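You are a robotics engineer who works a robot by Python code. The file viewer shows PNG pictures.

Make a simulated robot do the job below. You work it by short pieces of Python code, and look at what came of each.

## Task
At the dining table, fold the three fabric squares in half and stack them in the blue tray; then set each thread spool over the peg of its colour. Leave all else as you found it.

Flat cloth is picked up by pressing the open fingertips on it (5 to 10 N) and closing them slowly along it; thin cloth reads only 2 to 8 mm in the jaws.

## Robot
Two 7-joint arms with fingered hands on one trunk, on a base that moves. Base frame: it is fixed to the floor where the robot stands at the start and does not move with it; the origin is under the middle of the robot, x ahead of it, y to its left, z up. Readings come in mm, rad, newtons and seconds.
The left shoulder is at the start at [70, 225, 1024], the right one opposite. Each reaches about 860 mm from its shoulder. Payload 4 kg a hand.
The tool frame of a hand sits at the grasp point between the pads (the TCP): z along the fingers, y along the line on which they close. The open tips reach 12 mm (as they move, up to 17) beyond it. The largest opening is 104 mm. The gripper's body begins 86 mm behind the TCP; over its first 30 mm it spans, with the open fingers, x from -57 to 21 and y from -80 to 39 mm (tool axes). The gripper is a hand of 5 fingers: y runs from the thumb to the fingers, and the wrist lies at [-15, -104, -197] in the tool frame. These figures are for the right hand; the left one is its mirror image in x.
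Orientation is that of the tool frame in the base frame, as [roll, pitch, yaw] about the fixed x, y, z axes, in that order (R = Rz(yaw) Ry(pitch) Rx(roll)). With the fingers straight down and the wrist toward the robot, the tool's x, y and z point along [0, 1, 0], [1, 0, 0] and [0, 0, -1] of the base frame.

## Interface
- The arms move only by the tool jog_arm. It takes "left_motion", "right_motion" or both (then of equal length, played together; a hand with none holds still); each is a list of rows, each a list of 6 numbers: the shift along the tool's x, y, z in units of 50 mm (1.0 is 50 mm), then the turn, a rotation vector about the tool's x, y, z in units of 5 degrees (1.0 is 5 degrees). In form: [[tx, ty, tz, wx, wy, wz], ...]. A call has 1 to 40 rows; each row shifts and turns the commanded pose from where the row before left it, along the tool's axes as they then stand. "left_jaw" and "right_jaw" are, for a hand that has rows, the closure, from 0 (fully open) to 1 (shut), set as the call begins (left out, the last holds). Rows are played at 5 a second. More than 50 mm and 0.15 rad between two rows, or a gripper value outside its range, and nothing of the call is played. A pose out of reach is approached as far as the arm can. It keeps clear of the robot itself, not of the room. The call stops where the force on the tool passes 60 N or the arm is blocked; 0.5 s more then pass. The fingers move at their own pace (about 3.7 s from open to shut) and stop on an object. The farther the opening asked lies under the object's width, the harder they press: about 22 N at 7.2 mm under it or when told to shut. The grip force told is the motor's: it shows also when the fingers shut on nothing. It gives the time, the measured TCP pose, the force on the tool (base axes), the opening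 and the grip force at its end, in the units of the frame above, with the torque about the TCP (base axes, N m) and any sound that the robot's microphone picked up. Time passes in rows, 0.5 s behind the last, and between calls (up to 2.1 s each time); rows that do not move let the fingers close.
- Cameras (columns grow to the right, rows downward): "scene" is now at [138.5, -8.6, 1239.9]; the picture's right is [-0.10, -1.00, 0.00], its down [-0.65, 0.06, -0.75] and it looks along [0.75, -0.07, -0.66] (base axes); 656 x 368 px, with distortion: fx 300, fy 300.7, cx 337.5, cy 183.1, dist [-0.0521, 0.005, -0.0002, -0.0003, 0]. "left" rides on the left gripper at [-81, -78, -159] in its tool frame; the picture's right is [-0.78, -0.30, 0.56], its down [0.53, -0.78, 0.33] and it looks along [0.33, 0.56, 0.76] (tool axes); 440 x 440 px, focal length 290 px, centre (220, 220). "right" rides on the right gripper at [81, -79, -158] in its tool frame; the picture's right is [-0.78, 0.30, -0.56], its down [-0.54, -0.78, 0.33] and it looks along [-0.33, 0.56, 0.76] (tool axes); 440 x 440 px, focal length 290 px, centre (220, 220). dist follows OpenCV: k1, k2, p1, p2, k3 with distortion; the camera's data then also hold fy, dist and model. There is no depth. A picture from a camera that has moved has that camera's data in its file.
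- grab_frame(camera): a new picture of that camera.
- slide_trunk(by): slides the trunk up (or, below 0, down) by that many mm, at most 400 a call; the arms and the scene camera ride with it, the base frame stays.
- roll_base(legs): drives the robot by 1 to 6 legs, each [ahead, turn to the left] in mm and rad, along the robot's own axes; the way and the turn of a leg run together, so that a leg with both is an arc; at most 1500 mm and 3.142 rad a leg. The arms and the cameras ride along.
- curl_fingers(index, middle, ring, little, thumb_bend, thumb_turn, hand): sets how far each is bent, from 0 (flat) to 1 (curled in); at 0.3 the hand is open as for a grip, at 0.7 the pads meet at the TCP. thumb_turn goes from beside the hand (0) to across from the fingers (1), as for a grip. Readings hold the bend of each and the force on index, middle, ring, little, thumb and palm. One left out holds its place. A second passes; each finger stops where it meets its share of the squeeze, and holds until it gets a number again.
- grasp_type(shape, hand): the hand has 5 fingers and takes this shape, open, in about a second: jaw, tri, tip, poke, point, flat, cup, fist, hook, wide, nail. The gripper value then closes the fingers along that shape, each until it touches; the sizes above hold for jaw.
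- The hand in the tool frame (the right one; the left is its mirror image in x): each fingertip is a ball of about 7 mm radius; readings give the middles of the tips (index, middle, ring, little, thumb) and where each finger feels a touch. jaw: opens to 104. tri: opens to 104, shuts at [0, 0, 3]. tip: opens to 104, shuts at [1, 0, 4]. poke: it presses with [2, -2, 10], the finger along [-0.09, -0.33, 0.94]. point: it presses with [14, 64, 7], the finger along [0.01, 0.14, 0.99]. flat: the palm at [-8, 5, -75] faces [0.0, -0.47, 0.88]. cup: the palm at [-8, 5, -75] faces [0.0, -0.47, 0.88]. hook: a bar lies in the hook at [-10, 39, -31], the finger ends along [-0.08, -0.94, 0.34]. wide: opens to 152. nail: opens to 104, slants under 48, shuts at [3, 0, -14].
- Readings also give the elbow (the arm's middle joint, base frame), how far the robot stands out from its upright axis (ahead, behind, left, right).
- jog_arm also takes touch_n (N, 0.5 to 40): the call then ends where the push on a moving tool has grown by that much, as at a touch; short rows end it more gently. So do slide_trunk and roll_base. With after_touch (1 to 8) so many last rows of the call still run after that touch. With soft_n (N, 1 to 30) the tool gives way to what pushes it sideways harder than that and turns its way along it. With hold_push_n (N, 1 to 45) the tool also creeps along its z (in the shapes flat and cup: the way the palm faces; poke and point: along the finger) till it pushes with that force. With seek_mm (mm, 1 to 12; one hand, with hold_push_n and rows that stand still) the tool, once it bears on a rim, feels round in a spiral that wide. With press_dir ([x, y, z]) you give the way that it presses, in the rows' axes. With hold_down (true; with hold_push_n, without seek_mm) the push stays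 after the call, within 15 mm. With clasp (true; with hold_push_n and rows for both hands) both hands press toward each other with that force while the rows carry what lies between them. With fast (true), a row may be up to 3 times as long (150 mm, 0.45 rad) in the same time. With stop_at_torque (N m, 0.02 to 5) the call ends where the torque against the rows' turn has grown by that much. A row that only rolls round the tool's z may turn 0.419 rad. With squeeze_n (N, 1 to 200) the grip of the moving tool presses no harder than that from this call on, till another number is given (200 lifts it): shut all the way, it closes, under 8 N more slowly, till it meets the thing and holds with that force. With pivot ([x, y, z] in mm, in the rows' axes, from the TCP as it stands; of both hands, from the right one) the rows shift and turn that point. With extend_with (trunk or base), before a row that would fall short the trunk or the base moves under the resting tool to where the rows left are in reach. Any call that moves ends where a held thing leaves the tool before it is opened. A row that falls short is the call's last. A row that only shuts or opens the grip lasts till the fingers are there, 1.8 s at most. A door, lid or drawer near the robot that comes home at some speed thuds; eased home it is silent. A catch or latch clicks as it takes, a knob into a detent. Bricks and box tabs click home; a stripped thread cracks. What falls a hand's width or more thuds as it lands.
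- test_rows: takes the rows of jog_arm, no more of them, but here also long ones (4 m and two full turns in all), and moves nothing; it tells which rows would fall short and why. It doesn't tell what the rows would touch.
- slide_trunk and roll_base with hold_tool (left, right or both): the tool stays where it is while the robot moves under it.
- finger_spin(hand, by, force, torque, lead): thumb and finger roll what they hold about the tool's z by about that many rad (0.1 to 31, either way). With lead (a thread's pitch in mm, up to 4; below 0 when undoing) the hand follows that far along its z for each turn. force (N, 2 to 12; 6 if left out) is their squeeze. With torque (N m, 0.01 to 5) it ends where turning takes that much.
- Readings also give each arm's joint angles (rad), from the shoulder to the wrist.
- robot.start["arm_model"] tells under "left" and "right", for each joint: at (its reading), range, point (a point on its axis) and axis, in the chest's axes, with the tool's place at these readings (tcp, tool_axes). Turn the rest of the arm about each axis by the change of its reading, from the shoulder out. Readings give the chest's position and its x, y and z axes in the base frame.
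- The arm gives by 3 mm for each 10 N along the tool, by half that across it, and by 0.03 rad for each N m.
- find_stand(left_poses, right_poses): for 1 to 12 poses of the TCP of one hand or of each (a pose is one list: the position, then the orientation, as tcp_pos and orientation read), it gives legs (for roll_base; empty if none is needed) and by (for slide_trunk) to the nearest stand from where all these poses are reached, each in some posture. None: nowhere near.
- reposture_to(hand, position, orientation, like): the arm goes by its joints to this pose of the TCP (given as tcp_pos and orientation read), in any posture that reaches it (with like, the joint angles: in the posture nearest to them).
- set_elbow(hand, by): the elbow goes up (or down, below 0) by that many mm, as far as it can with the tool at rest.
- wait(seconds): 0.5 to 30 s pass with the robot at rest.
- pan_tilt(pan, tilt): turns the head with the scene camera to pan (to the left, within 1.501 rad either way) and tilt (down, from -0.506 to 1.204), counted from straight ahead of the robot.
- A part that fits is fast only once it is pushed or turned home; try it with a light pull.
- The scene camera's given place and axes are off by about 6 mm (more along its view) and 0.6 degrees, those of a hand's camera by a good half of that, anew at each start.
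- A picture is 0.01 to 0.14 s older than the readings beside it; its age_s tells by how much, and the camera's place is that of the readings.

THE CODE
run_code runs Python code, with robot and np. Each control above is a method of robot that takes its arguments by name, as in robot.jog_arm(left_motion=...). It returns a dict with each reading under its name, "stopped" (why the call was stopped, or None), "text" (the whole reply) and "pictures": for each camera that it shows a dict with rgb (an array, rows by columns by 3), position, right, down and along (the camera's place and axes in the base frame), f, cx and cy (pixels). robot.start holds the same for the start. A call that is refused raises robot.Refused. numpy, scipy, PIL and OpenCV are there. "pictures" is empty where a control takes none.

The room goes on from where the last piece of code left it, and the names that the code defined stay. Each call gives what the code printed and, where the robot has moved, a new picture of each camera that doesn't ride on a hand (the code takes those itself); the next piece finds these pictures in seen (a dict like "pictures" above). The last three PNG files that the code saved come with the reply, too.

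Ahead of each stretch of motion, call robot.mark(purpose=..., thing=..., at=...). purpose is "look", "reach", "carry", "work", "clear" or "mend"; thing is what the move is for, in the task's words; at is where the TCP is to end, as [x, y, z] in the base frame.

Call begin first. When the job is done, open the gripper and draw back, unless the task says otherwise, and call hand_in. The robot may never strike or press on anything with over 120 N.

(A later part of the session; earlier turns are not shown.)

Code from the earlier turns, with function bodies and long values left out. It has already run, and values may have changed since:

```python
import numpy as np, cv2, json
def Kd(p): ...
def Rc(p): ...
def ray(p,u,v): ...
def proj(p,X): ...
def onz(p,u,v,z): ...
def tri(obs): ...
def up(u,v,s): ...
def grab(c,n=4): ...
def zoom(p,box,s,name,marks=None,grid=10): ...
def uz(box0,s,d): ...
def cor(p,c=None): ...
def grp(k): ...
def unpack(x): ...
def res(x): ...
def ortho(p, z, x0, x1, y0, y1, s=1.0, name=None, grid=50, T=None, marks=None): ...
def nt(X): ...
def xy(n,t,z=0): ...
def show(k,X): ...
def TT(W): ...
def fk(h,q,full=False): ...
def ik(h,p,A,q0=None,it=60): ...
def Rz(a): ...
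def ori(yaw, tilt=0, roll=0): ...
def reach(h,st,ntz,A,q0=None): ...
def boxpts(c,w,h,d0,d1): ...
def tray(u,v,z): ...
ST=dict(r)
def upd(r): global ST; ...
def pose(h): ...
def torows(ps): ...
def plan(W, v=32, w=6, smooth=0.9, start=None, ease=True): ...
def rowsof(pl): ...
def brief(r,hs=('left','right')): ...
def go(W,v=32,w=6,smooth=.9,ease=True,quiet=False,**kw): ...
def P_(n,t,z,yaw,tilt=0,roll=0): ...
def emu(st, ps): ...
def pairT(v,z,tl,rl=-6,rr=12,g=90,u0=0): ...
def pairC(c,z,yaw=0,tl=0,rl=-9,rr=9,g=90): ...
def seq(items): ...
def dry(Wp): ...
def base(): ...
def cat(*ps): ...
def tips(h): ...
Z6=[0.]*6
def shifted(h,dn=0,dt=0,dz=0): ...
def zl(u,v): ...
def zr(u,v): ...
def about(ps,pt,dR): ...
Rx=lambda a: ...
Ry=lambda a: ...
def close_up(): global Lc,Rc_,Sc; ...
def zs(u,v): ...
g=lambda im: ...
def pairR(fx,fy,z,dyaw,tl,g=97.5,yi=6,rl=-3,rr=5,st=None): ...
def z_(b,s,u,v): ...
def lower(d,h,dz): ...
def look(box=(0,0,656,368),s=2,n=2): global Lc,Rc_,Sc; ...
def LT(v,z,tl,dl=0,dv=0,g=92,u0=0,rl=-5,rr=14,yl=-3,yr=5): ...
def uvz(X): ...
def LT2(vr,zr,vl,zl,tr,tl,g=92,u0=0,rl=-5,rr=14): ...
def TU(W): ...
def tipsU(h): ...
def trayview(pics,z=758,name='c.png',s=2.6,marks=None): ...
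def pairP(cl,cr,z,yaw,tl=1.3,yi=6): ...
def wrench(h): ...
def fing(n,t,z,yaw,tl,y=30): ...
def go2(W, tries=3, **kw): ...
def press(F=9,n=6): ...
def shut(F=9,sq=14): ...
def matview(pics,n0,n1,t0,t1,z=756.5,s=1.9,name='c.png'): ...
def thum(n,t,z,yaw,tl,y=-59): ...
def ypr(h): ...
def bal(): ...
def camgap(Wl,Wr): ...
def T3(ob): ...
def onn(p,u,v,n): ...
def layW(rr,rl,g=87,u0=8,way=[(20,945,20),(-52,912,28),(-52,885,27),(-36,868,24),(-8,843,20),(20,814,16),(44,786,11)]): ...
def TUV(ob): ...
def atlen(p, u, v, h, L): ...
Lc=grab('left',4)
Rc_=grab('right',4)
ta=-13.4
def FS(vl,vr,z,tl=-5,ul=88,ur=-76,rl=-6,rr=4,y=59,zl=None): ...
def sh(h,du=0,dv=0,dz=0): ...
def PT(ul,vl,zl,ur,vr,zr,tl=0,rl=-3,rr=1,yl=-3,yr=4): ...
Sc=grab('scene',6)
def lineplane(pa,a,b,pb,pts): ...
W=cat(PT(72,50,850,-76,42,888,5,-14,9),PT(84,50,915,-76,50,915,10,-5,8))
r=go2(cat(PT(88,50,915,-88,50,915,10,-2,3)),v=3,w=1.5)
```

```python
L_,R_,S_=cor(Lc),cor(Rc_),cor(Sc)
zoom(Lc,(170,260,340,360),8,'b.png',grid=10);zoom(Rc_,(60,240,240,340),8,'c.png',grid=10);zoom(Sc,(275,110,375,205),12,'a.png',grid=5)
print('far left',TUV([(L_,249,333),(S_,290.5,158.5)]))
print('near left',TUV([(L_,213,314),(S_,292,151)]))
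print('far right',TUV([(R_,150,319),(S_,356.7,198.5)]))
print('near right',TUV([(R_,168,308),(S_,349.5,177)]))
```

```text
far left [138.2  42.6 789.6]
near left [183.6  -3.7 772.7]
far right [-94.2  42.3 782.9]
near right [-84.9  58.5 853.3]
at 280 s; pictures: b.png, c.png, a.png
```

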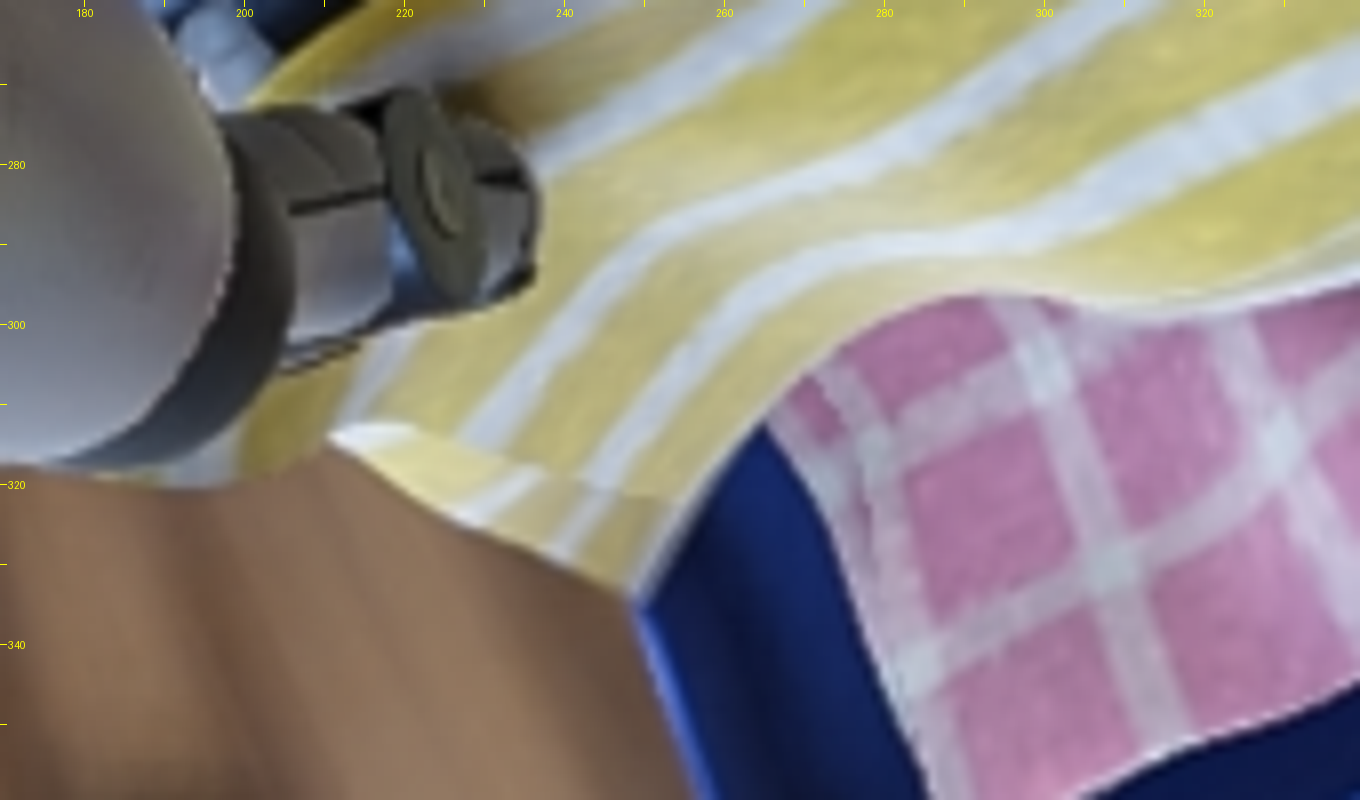

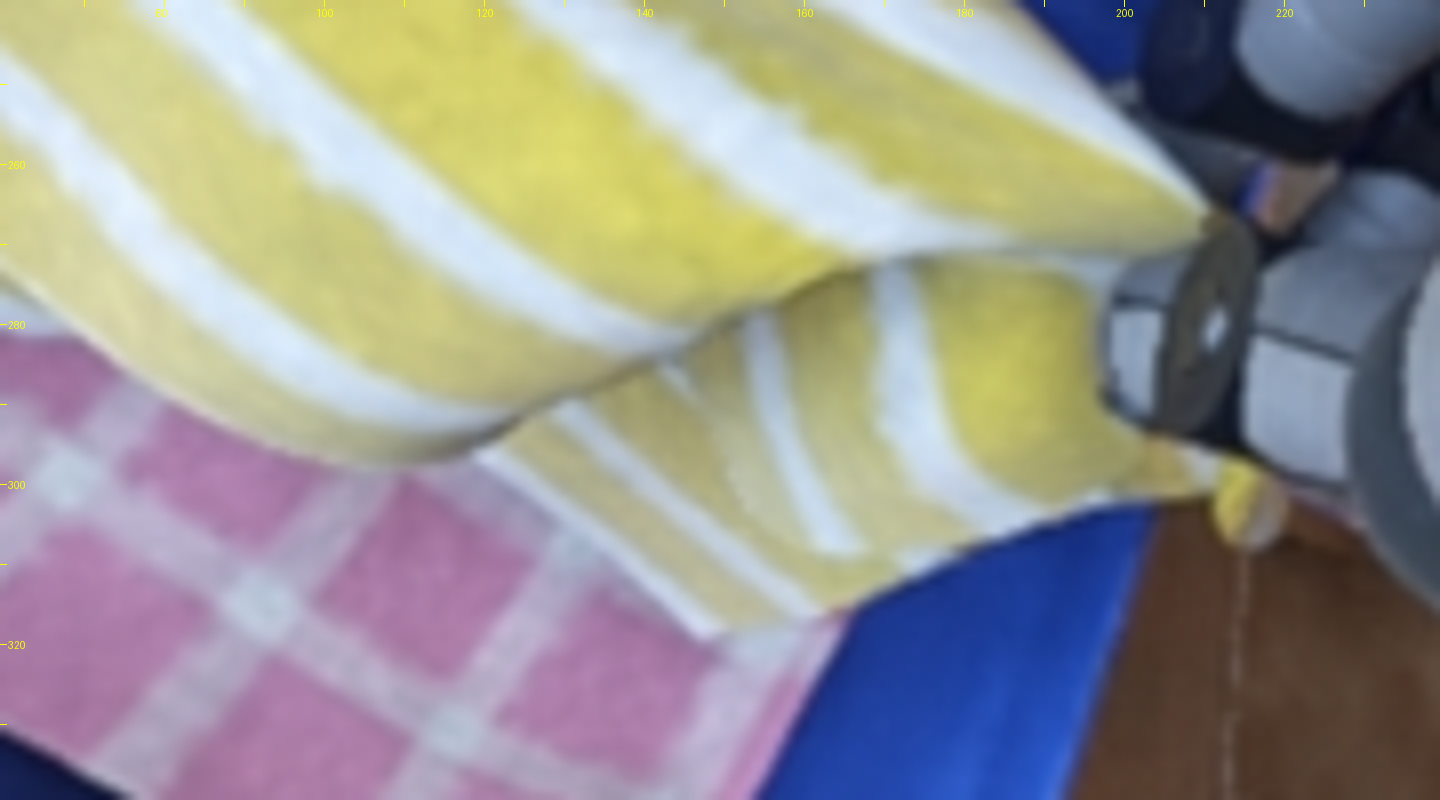

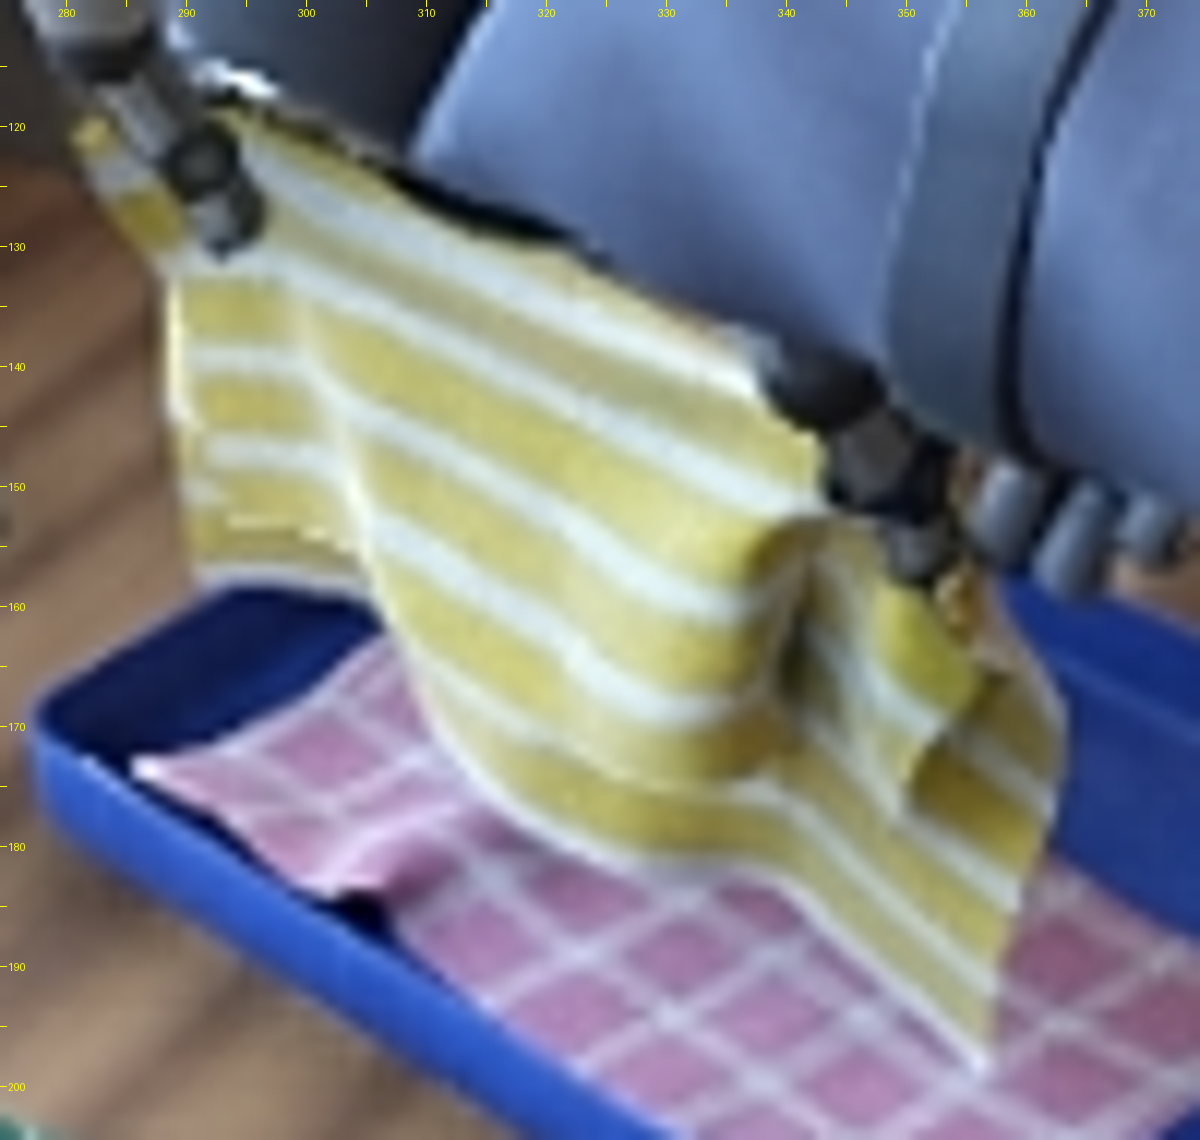

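```python
def PT2(ul,vl,zl,ur,vr,zr,tl,tr,rl,rr,yl=-3,yr=4): return {'left':P_(*tray(ul,vl,zl),ta-90+yl,tl,rl),'right':P_(*tray(ur,vr,zr),ta-90+yr,tr,rr)}
W=cat(PT2(84,60,913,-96,60,913,4,19,-3,3),PT2(78,70,905,-106,70,908,2,19,-3,-6));dry(W);print([camgap(a,b) for a,b in zip(W['left'],W['right'])])
r=go2(W,v=4,w=2.5);brief(r)
look((260,100,400,220),7,4)
```

```text
['every row is in reach']
[(np.float64(69.3), array([ 38.2, -49.5,  29.7])), (np.float64(65.9), array([ 17.1, -47.5,  42.4]))]
t 282.0 stopped None chest [331.3, 59.5, 1051.0] base [327.6, 57.4, -1.007]
  left nt [ 776.  -658.9  906. ] F [-5.4, 0.6, -1.2] w 0.0 g 14.1 ff [0.1, 0.0, 0.1, 0.0, 0.0, 0.0] elb [ 819.91 -266.06  997.  ] q [1.321, 0.668, -0.878, 1.087, 1.344, -1.281, -0.243]
  right nt [ 599.3 -615.6  907.9] F [5.8, 1.9, -1.3] w 0.0 g 13.3 ff [0.0, 0.1, 0.0, 0.0, 0.1, 0.1] elb [ 319.51 -440.09 1067.  ] q [1.625, -0.295, -1.611, 1.044, 0.684, -1.784, 1.632]
  > left joints allow a turn about the tool's z of: [0.698, -1.92]
  > right joints allow a turn about the tool's z of: [0.175, -2.443]
at 282 s; pictures: scene, b.png, a.png
```

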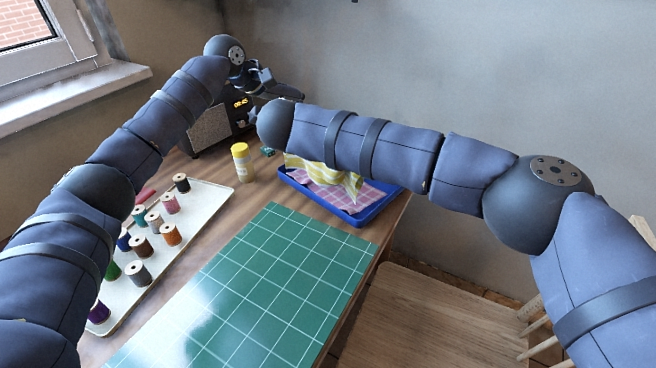

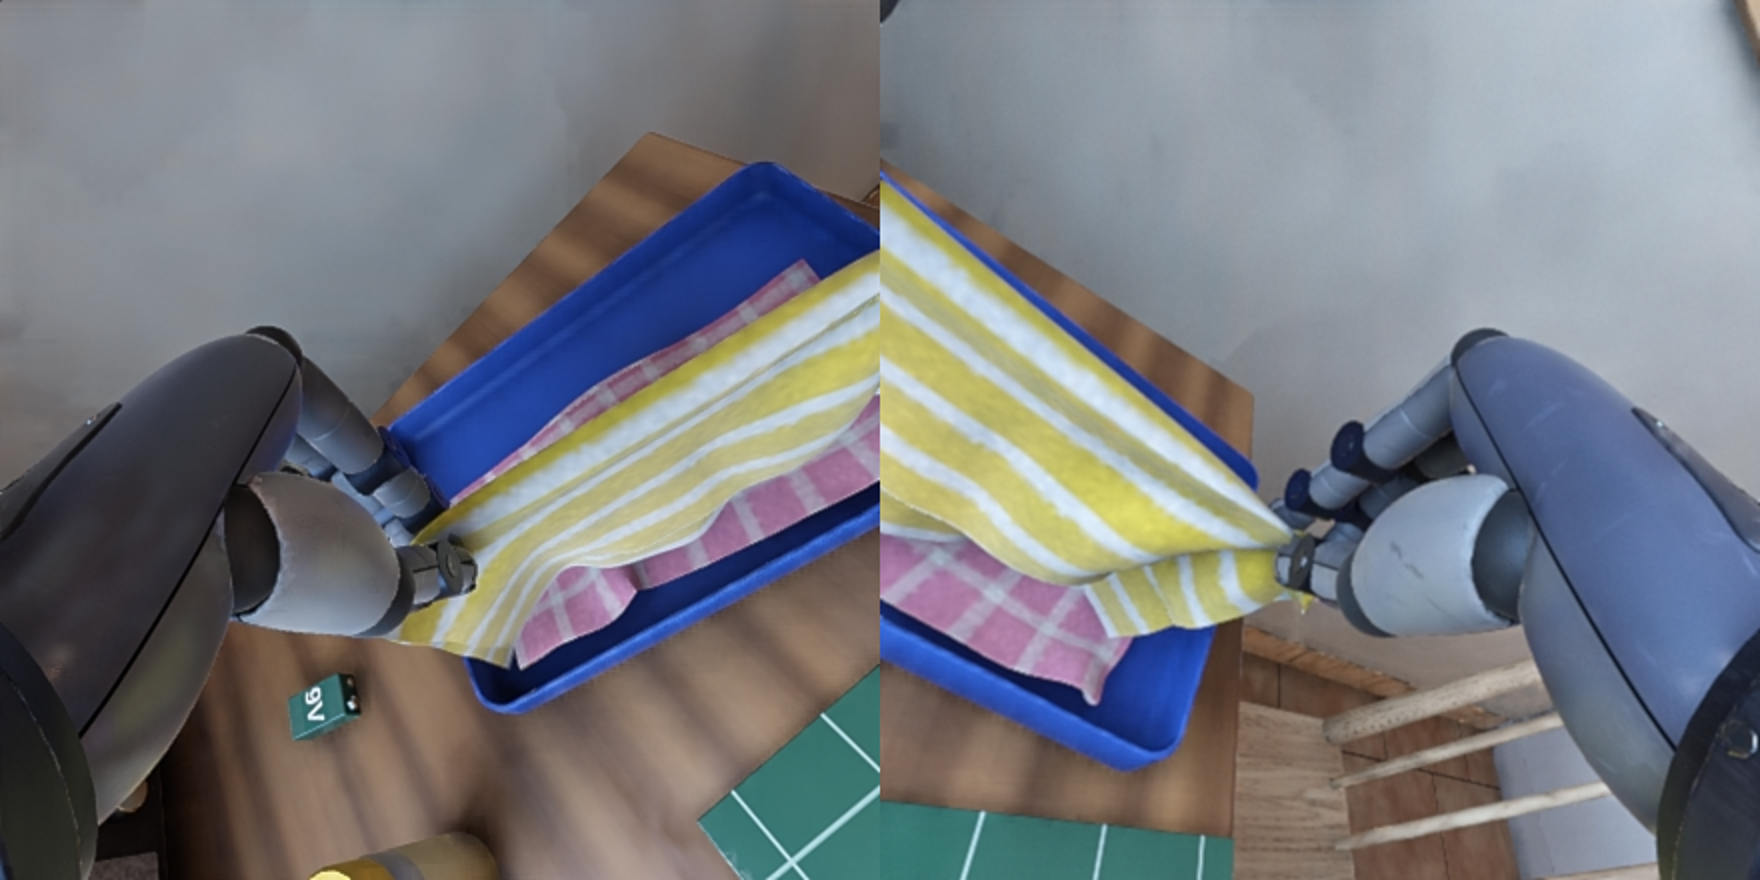

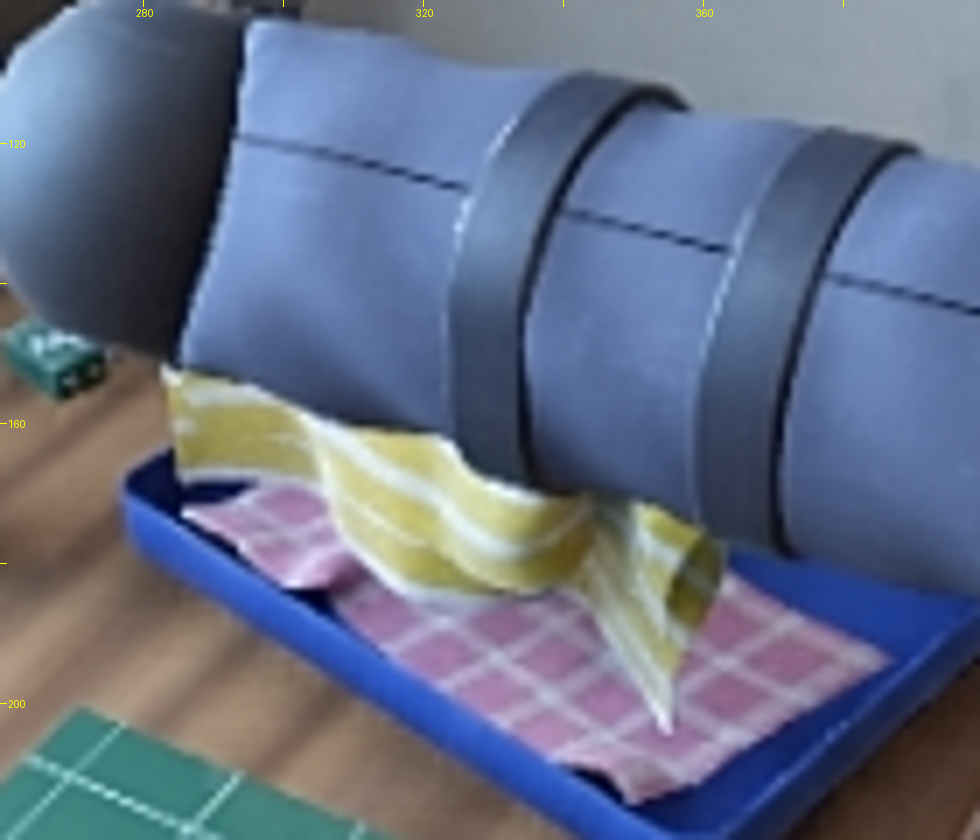

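```python
L_,R_,S_=cor(Lc),cor(Rc_),cor(Sc)
a=TUV([(L_,254,333),(S_,285.5,168.5)]);b=TUV([(R_,114,319),(S_,355,204.5)]);print(a,b,[uvz(onz(S_,*q,778)).round() for q in[(318,184),(335,184),(306,170)]])
W=cat(PT2(74,71,893,-106,73,896,2,18,-3,-5),PT2(73,54,876,-107,56,880,1,16,-3,-4),PT2(73,50,858,-107,52,860,0,15,-3,-4));dry(W);print([camgap(a,b)[0] for a,b in zip(W['left'],W['right'])])
r=go2(W,v=7,w=2.5);brief(r)
look((260,120,400,240),7,4)
```

```text
[118.  81. 784.] [-99.1  55.6 773.2] [array([ 14.,  64., 778.]), array([-18.,  36., 778.]), array([ 79.,  45., 778.])]
    ['every row is in reach']
[np.float64(63.1), np.float64(60.3), np.float64(61.3)]
t 285.1 stopped None chest [331.3, 59.5, 1052.7] base [327.6, 57.4, -1.007]
  left nt [ 768.6 -676.7  857.8] F [-4.4, 1.3, -0.4] w 0.0 g 14.3 ff [0.0, 0.0, 0.1, 0.0, 0.0, 0.0] elb [ 802.36 -281.42  987.  ] q [1.293, 0.595, -0.932, 0.977, 1.318, -1.216, -0.283]
  right nt [ 592.5 -633.7  860.2] F [3.9, 1.5, -0.1] w 0.0 g 14.0 ff [0.0, 0.0, 0.0, 0.0, 0.0, 0.0] elb [ 308.83 -447.15 1040.  ] q [1.532, -0.255, -1.616, 1.014, 0.661, -1.689, 1.641]
  > left joints allow a turn about the tool's z of: [0.524, -1.92]
  > right joints allow a turn about the tool's z of: [0.175, -2.269]
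at 285 s; pictures: scene, b.png, a.png
```

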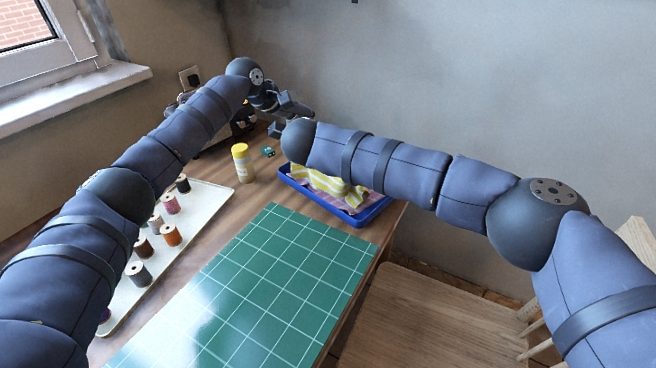

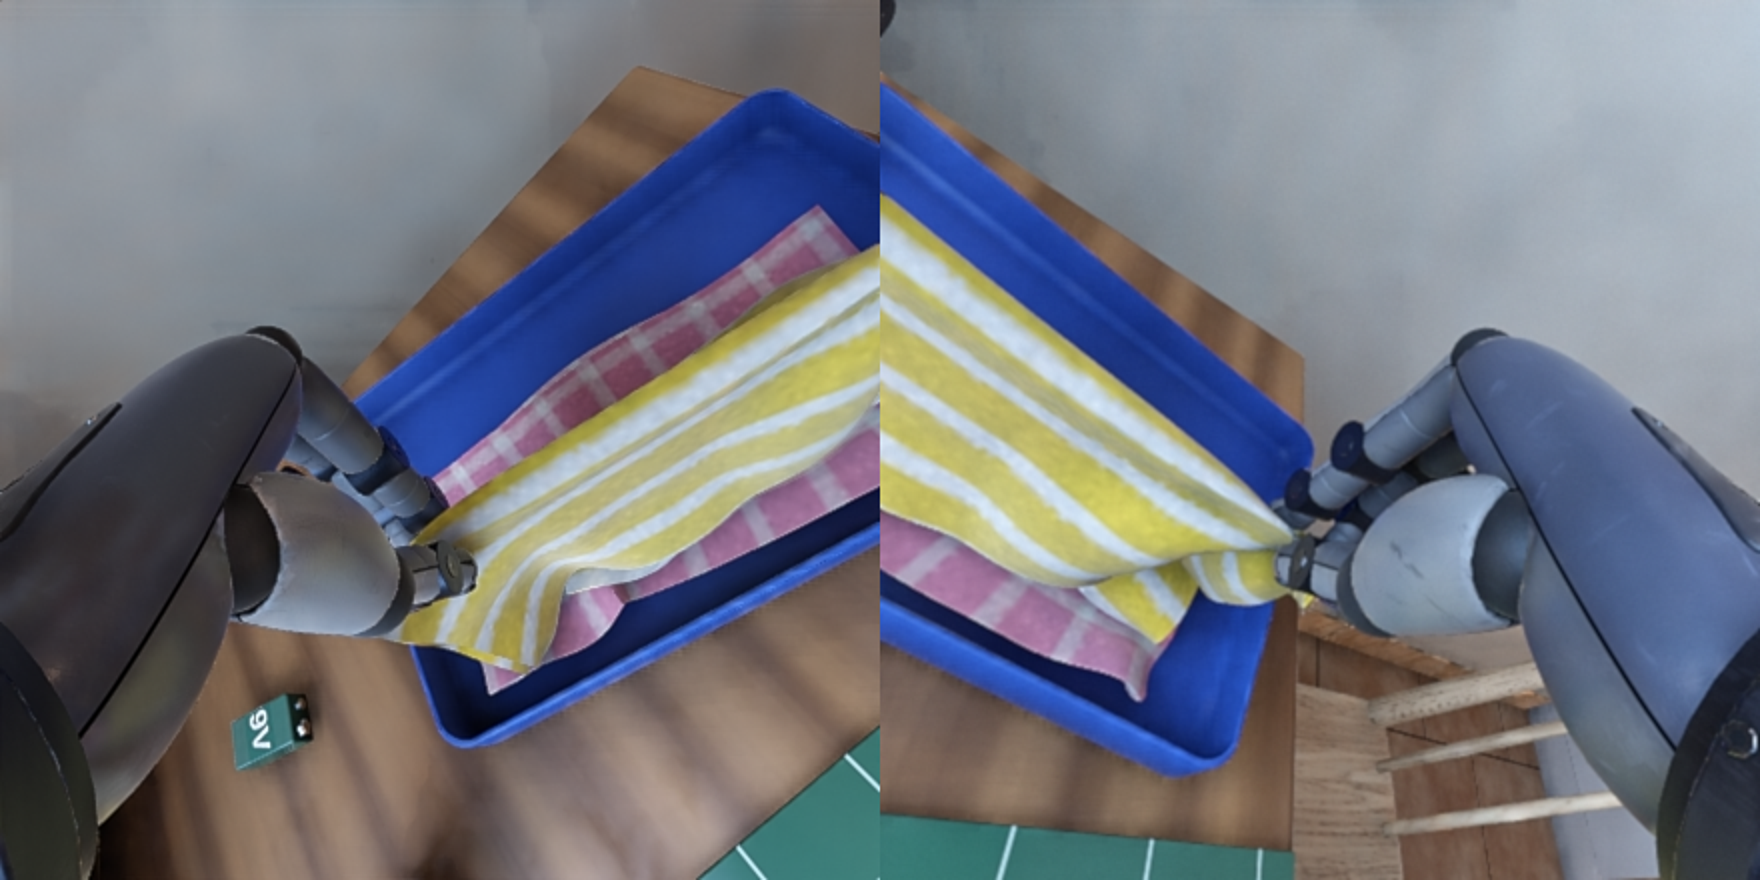

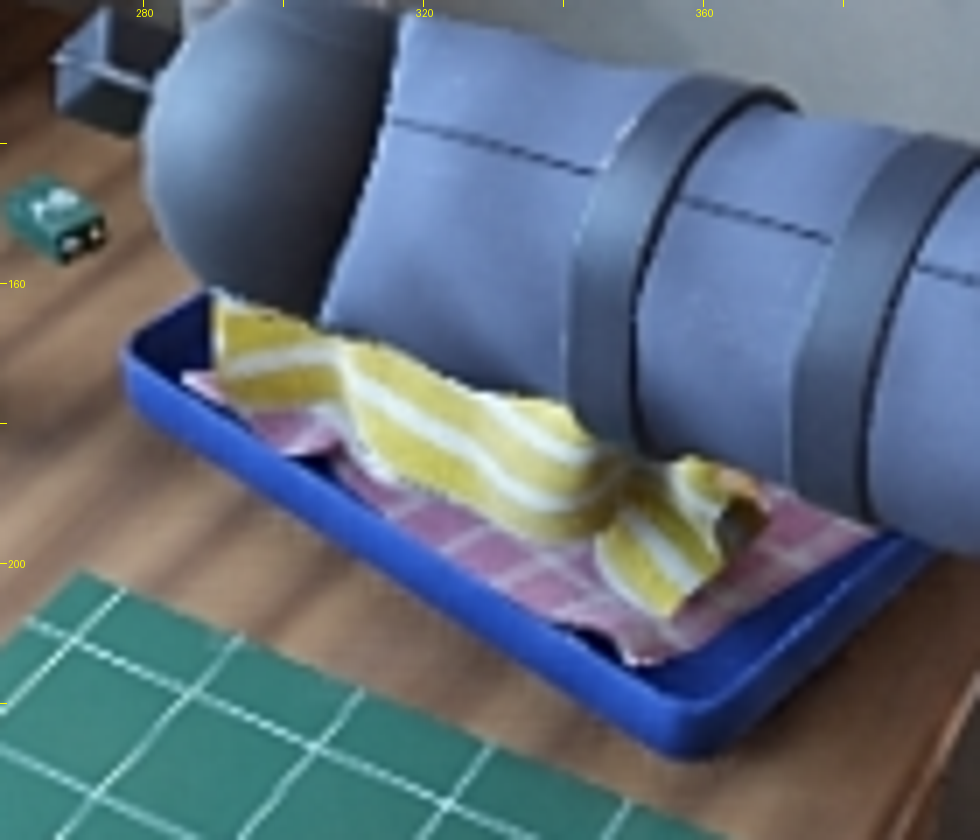

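```python
L_,R_,S_=cor(Lc),cor(Rc_),cor(Sc)
print('near left',TUV([(L_,267,335),(S_,292.5,178)]))
print('far right',TUV([(R_,138,321),(S_,355,207.5)]))
print('far mid',[uvz(onz(L_,*q,768)).round() for q in[(284,295),(320,289)]],[uvz(onz(S_,*q,766)).round() for q in[(304,178),(314,187),(344.5,197),(348,203)]])
print('near mid',[uvz(onz(S_,*q,z)).round() for q in[(338,196.5)] for z in(780,790,800)],[uvz(onz(R_,*q,z)).round() for q in[(95,292)] for z in(780,790,800)])
zoom(Lc,(190,240,400,360),6,'b.png',grid=10);zoom(Rc_,(40,240,240,350),7,'c.png',grid=10);zoom(Sc,(275,150,385,220),12,'a.png',grid=5)
```

```text
near left [ 94.7  80.3 765.1]
far right [-103.4   60.3  771.5]
far mid [array([ 63.,  58., 768.]), array([ 34.,  69., 768.])] [array([ 71.,  61., 766.]), array([ 25.,  69., 766.]), array([-57.,  45., 766.]), array([-78.,  56., 766.])]
near mid [array([-55.,  66., 780.]), array([-62.,  74., 790.]), array([-69.,  81., 800.])] [array([-60.,  62., 780.]), array([-59.,  67., 790.]), array([-57.,  73., 800.])]
at 285 s; pictures: b.png, c.png, a.png
```

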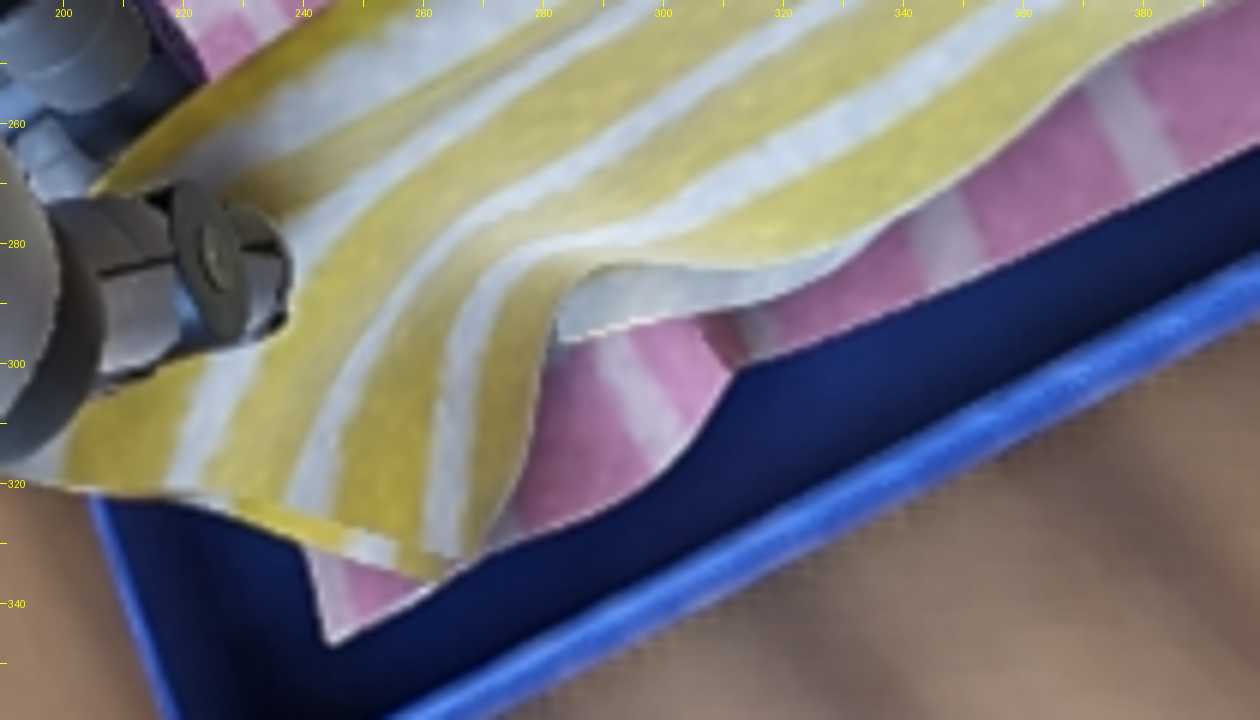

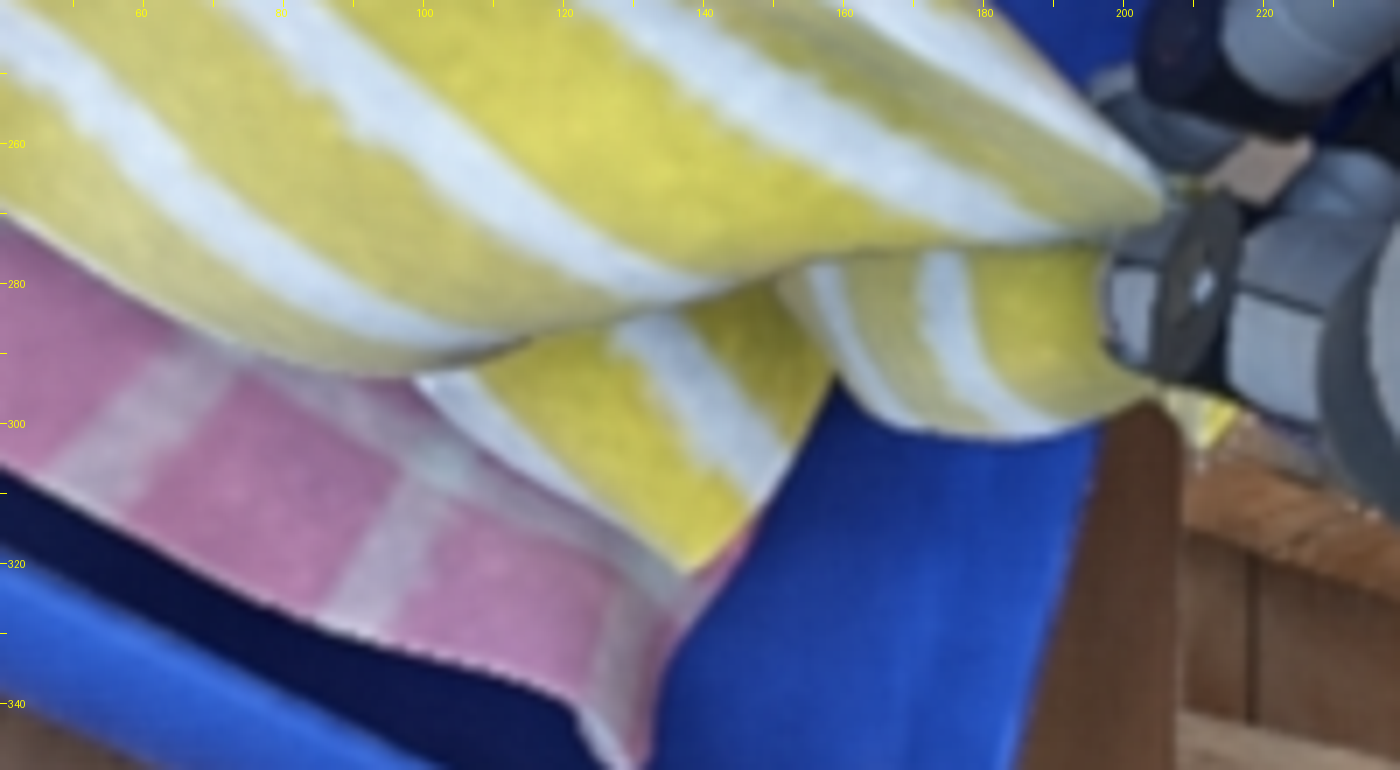

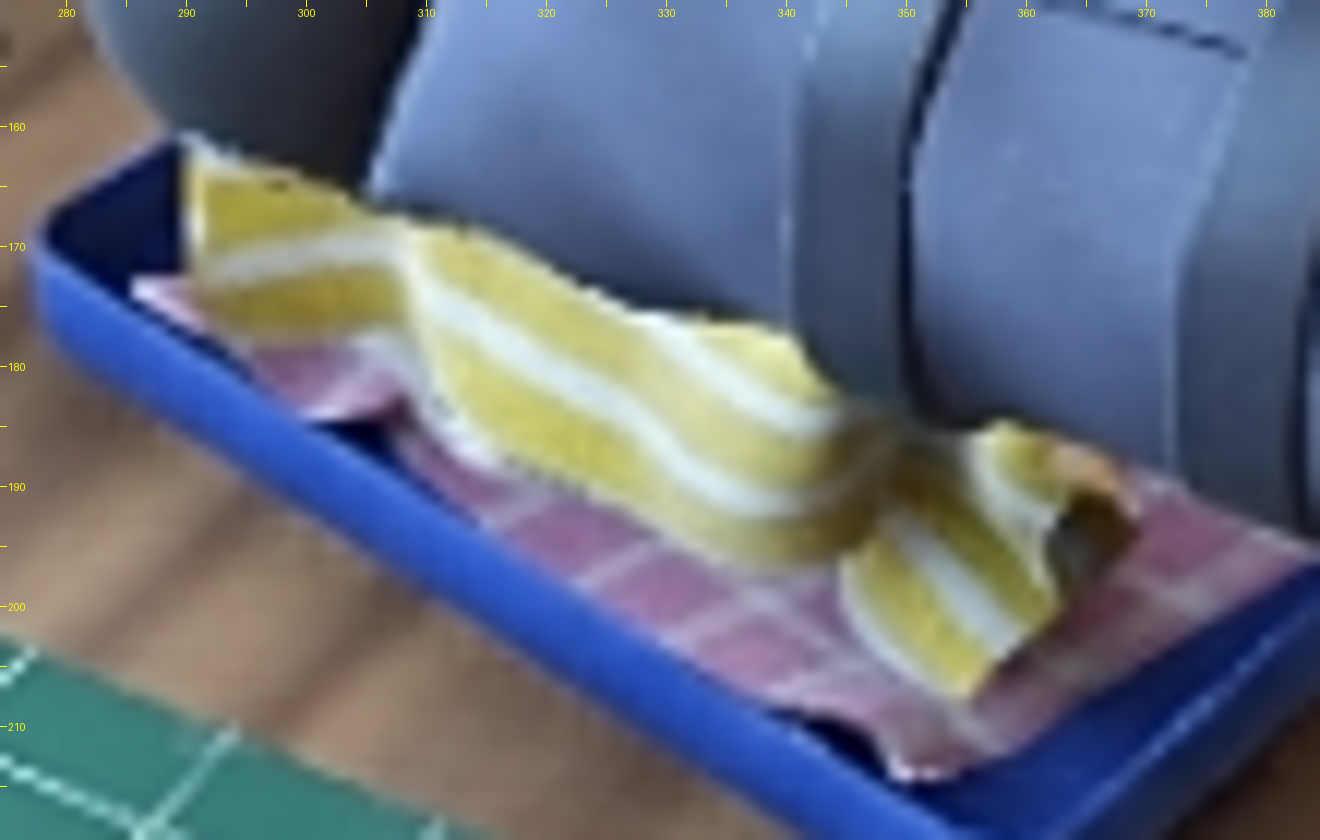

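```python
W=cat(PT2(73,35,847,-107,36,848,5,16,-3,-2),PT2(73,9,823,-106,10,824,13,18,-4,2),PT2(73,-12,800,-105,-11,800,19,20,-4,4),PT2(73,-21,787,-105,-20,787,21,21,-4,4))
dry({h:W[h]+[PT2(73,-45,784,-105,-45,784,28,28,-4,4)[h]] for h in W});print([camgap(a,b)[0] for a,b in zip(W['left'],W['right'])])
r=go2(W,v=8,w=2.5);brief(r);print(tipsU('left'),tipsU('right'))
look((260,120,400,240),7,4)
trayview([Lc,Rc_],768)
```

```text
['every row is in reach']
[np.float64(53.1), np.float64(52.5), np.float64(54.8), np.float64(55.0)]
t 288.6 stopped None chest [331.3, 59.5, 1053.0] base [327.6, 57.4, -1.007]
  left nt [ 753.3 -746.9  786.2] F [-2.7, 2.0, -1.2] w 0.0 g 14.0 ff [0.1, 0.0, 0.0, 0.1, 0.0, 0.1] elb [ 767.34 -289.06  927.  ] q [1.089, 0.464, -0.745, 0.771, 1.475, -0.775, -0.672]
  right nt [ 578.2 -704.   786.9] F [3.5, 2.6, -1.2] w 0.0 g 14.6 ff [0.1, 0.1, 0.1, 0.1, 0.0, 0.0] elb [ 280.13 -454.72  980.  ] q [1.344, -0.161, -1.621, 0.946, 0.37, -1.41, 1.71]
  > left joints allow a turn about the tool's z of: [0.349, -1.92]
  > right joints allow a turn about the tool's z of: [0.349, -1.396]
[[ 72.43 -25.79 784.36]
 [ 85.44 -27.11 783.52]
 [102.31 -23.46 783.55]
 [118.31 -22.58 795.23]
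 [ 76.43 -13.76 779.09]] [[ -95.36  -25.63  784.03]
 [-116.15  -25.16  782.19]
 [-132.83  -23.62  784.01]
 [-148.39  -21.48  797.52]
 [-105.96  -15.47  780.76]]
at 289 s; pictures: scene, b.png, a.png, c.png
```

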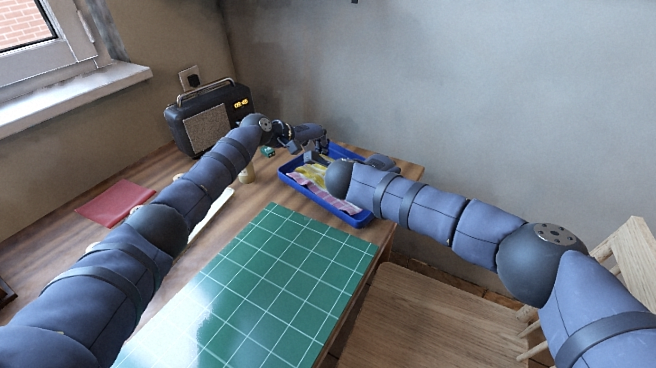

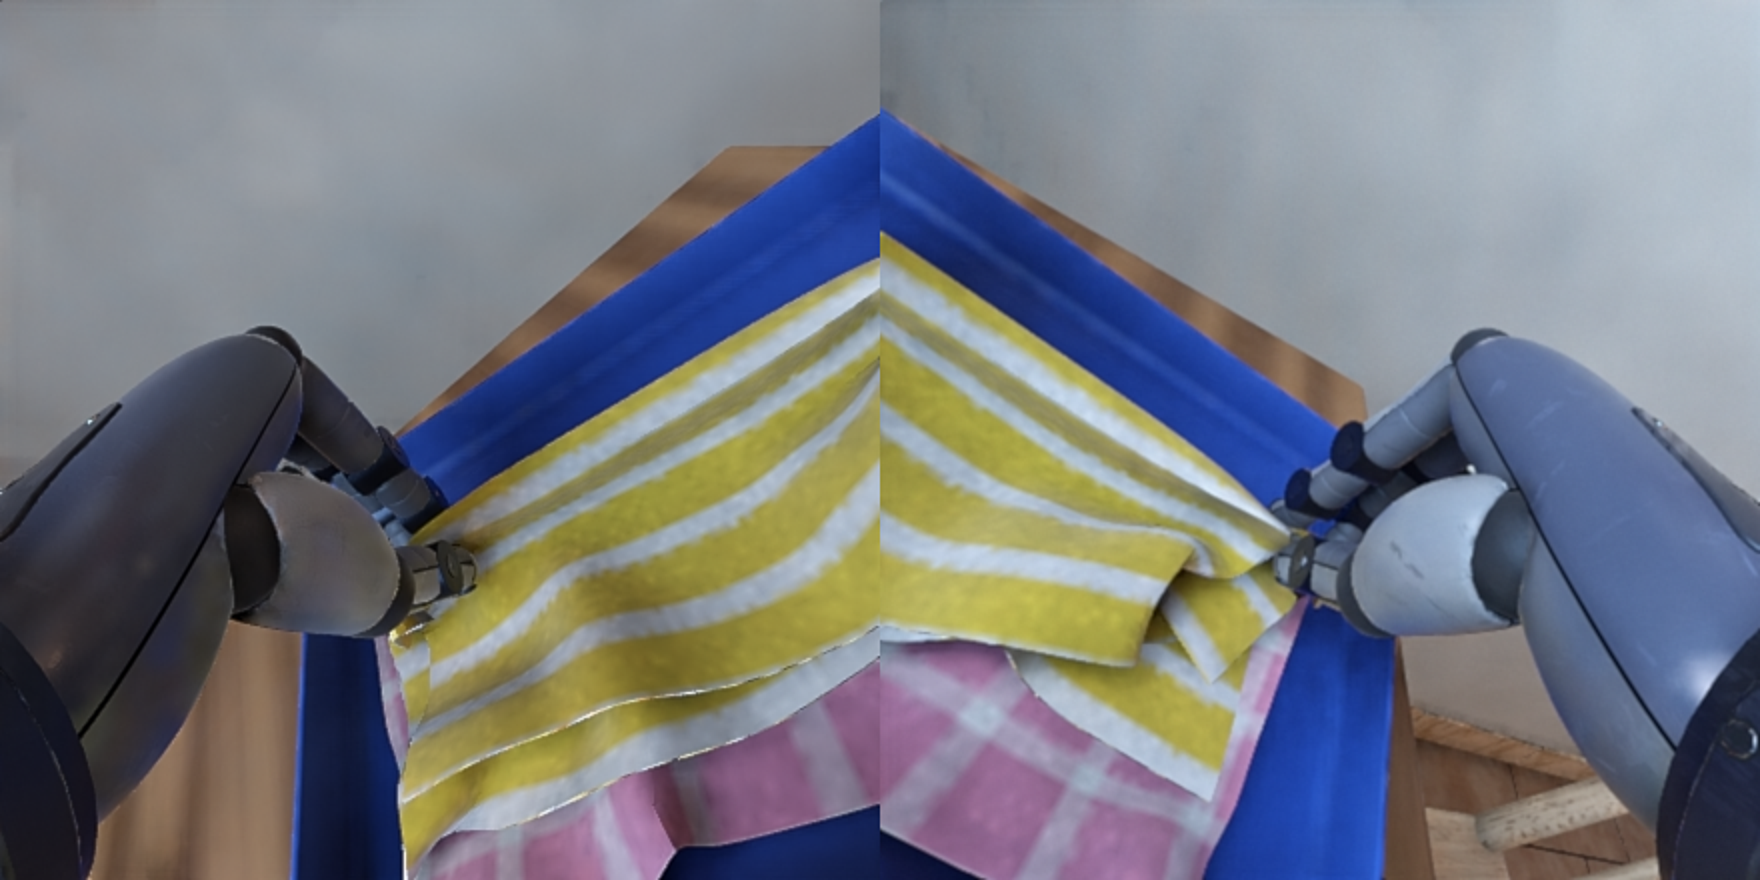

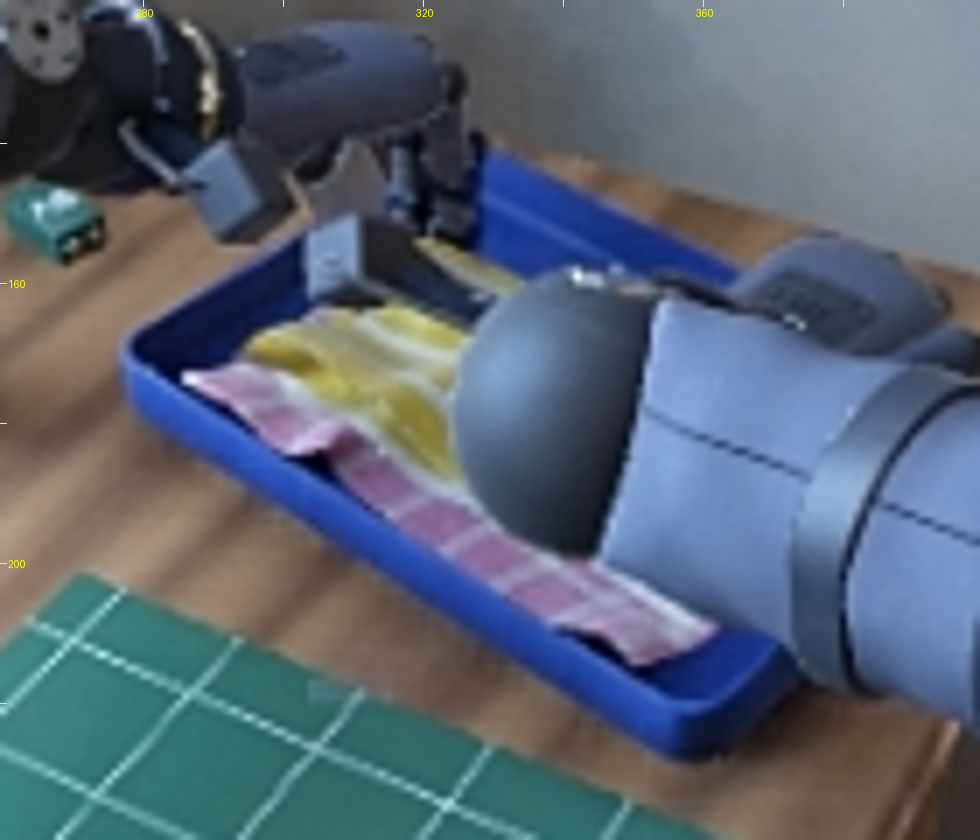

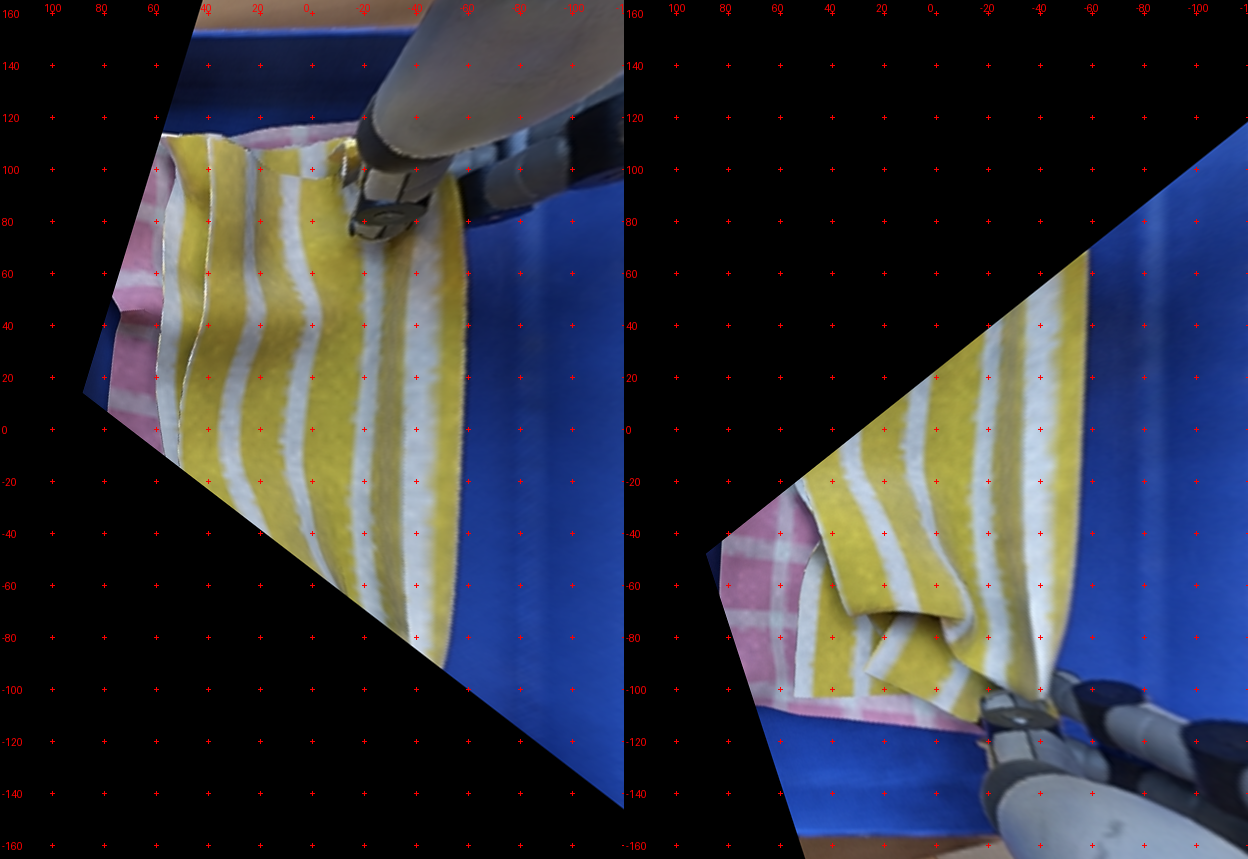

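```python
robot.mark(purpose='clear',thing='yellow fabric square',at=list(xy(*tray(-100,-48,822)).round()))
RP=lambda u,v,z,tl,ro=4,yw=4:P_(*tray(u,v,z),ta-90+yw,tl,ro)
W={'right':[RP(-104,-27,787,23),RP(-104,-44,790,26),RP(-102,-48,822,26)]};dry(W)
r=go2(W,v=[2.5,5,9],w=2.5,right_jaw=1-24/104);brief(r);print(tipsU('right'))
look((260,120,400,240),7,4)
trayview([Lc,Rc_],768)
```

```text
['every row is in reach']
t 291.4 stopped None chest [331.4, 59.5, 1053.0] base [327.6, 57.4, -1.007]
  left nt [ 753.9 -746.8  786.5] F [0.0, 1.7, -0.6] w 0.0 g 14.1 ff [0.0, 0.1, 0.0, 0.1, 0.1, 0.1] elb [ 767.34 -289.06  927.  ] q [1.091, 0.466, -0.745, 0.77, 1.475, -0.777, -0.672]
  right nt [ 574.7 -731.7  822.3] F [-0.2, 0.7, -0.6] w 25.5 g 0.1 ff [0.1, 0.0, 0.0, 0.0, 0.0, 0.0] elb [ 282.99 -455.64  993.  ] q [1.386, -0.169, -1.614, 0.897, 0.319, -1.393, 1.686]
  > right joints allow a turn about the tool's z of: [0.349, -1.396]
[[ -94.47  -66.21  827.51]
 [-111.79  -67.69  826.69]
 [-128.29  -68.22  829.07]
 [-143.67  -66.1   840.33]
 [-103.25  -30.56  811.32]]
at 292 s; pictures: scene, b.png, a.png, c.png
```

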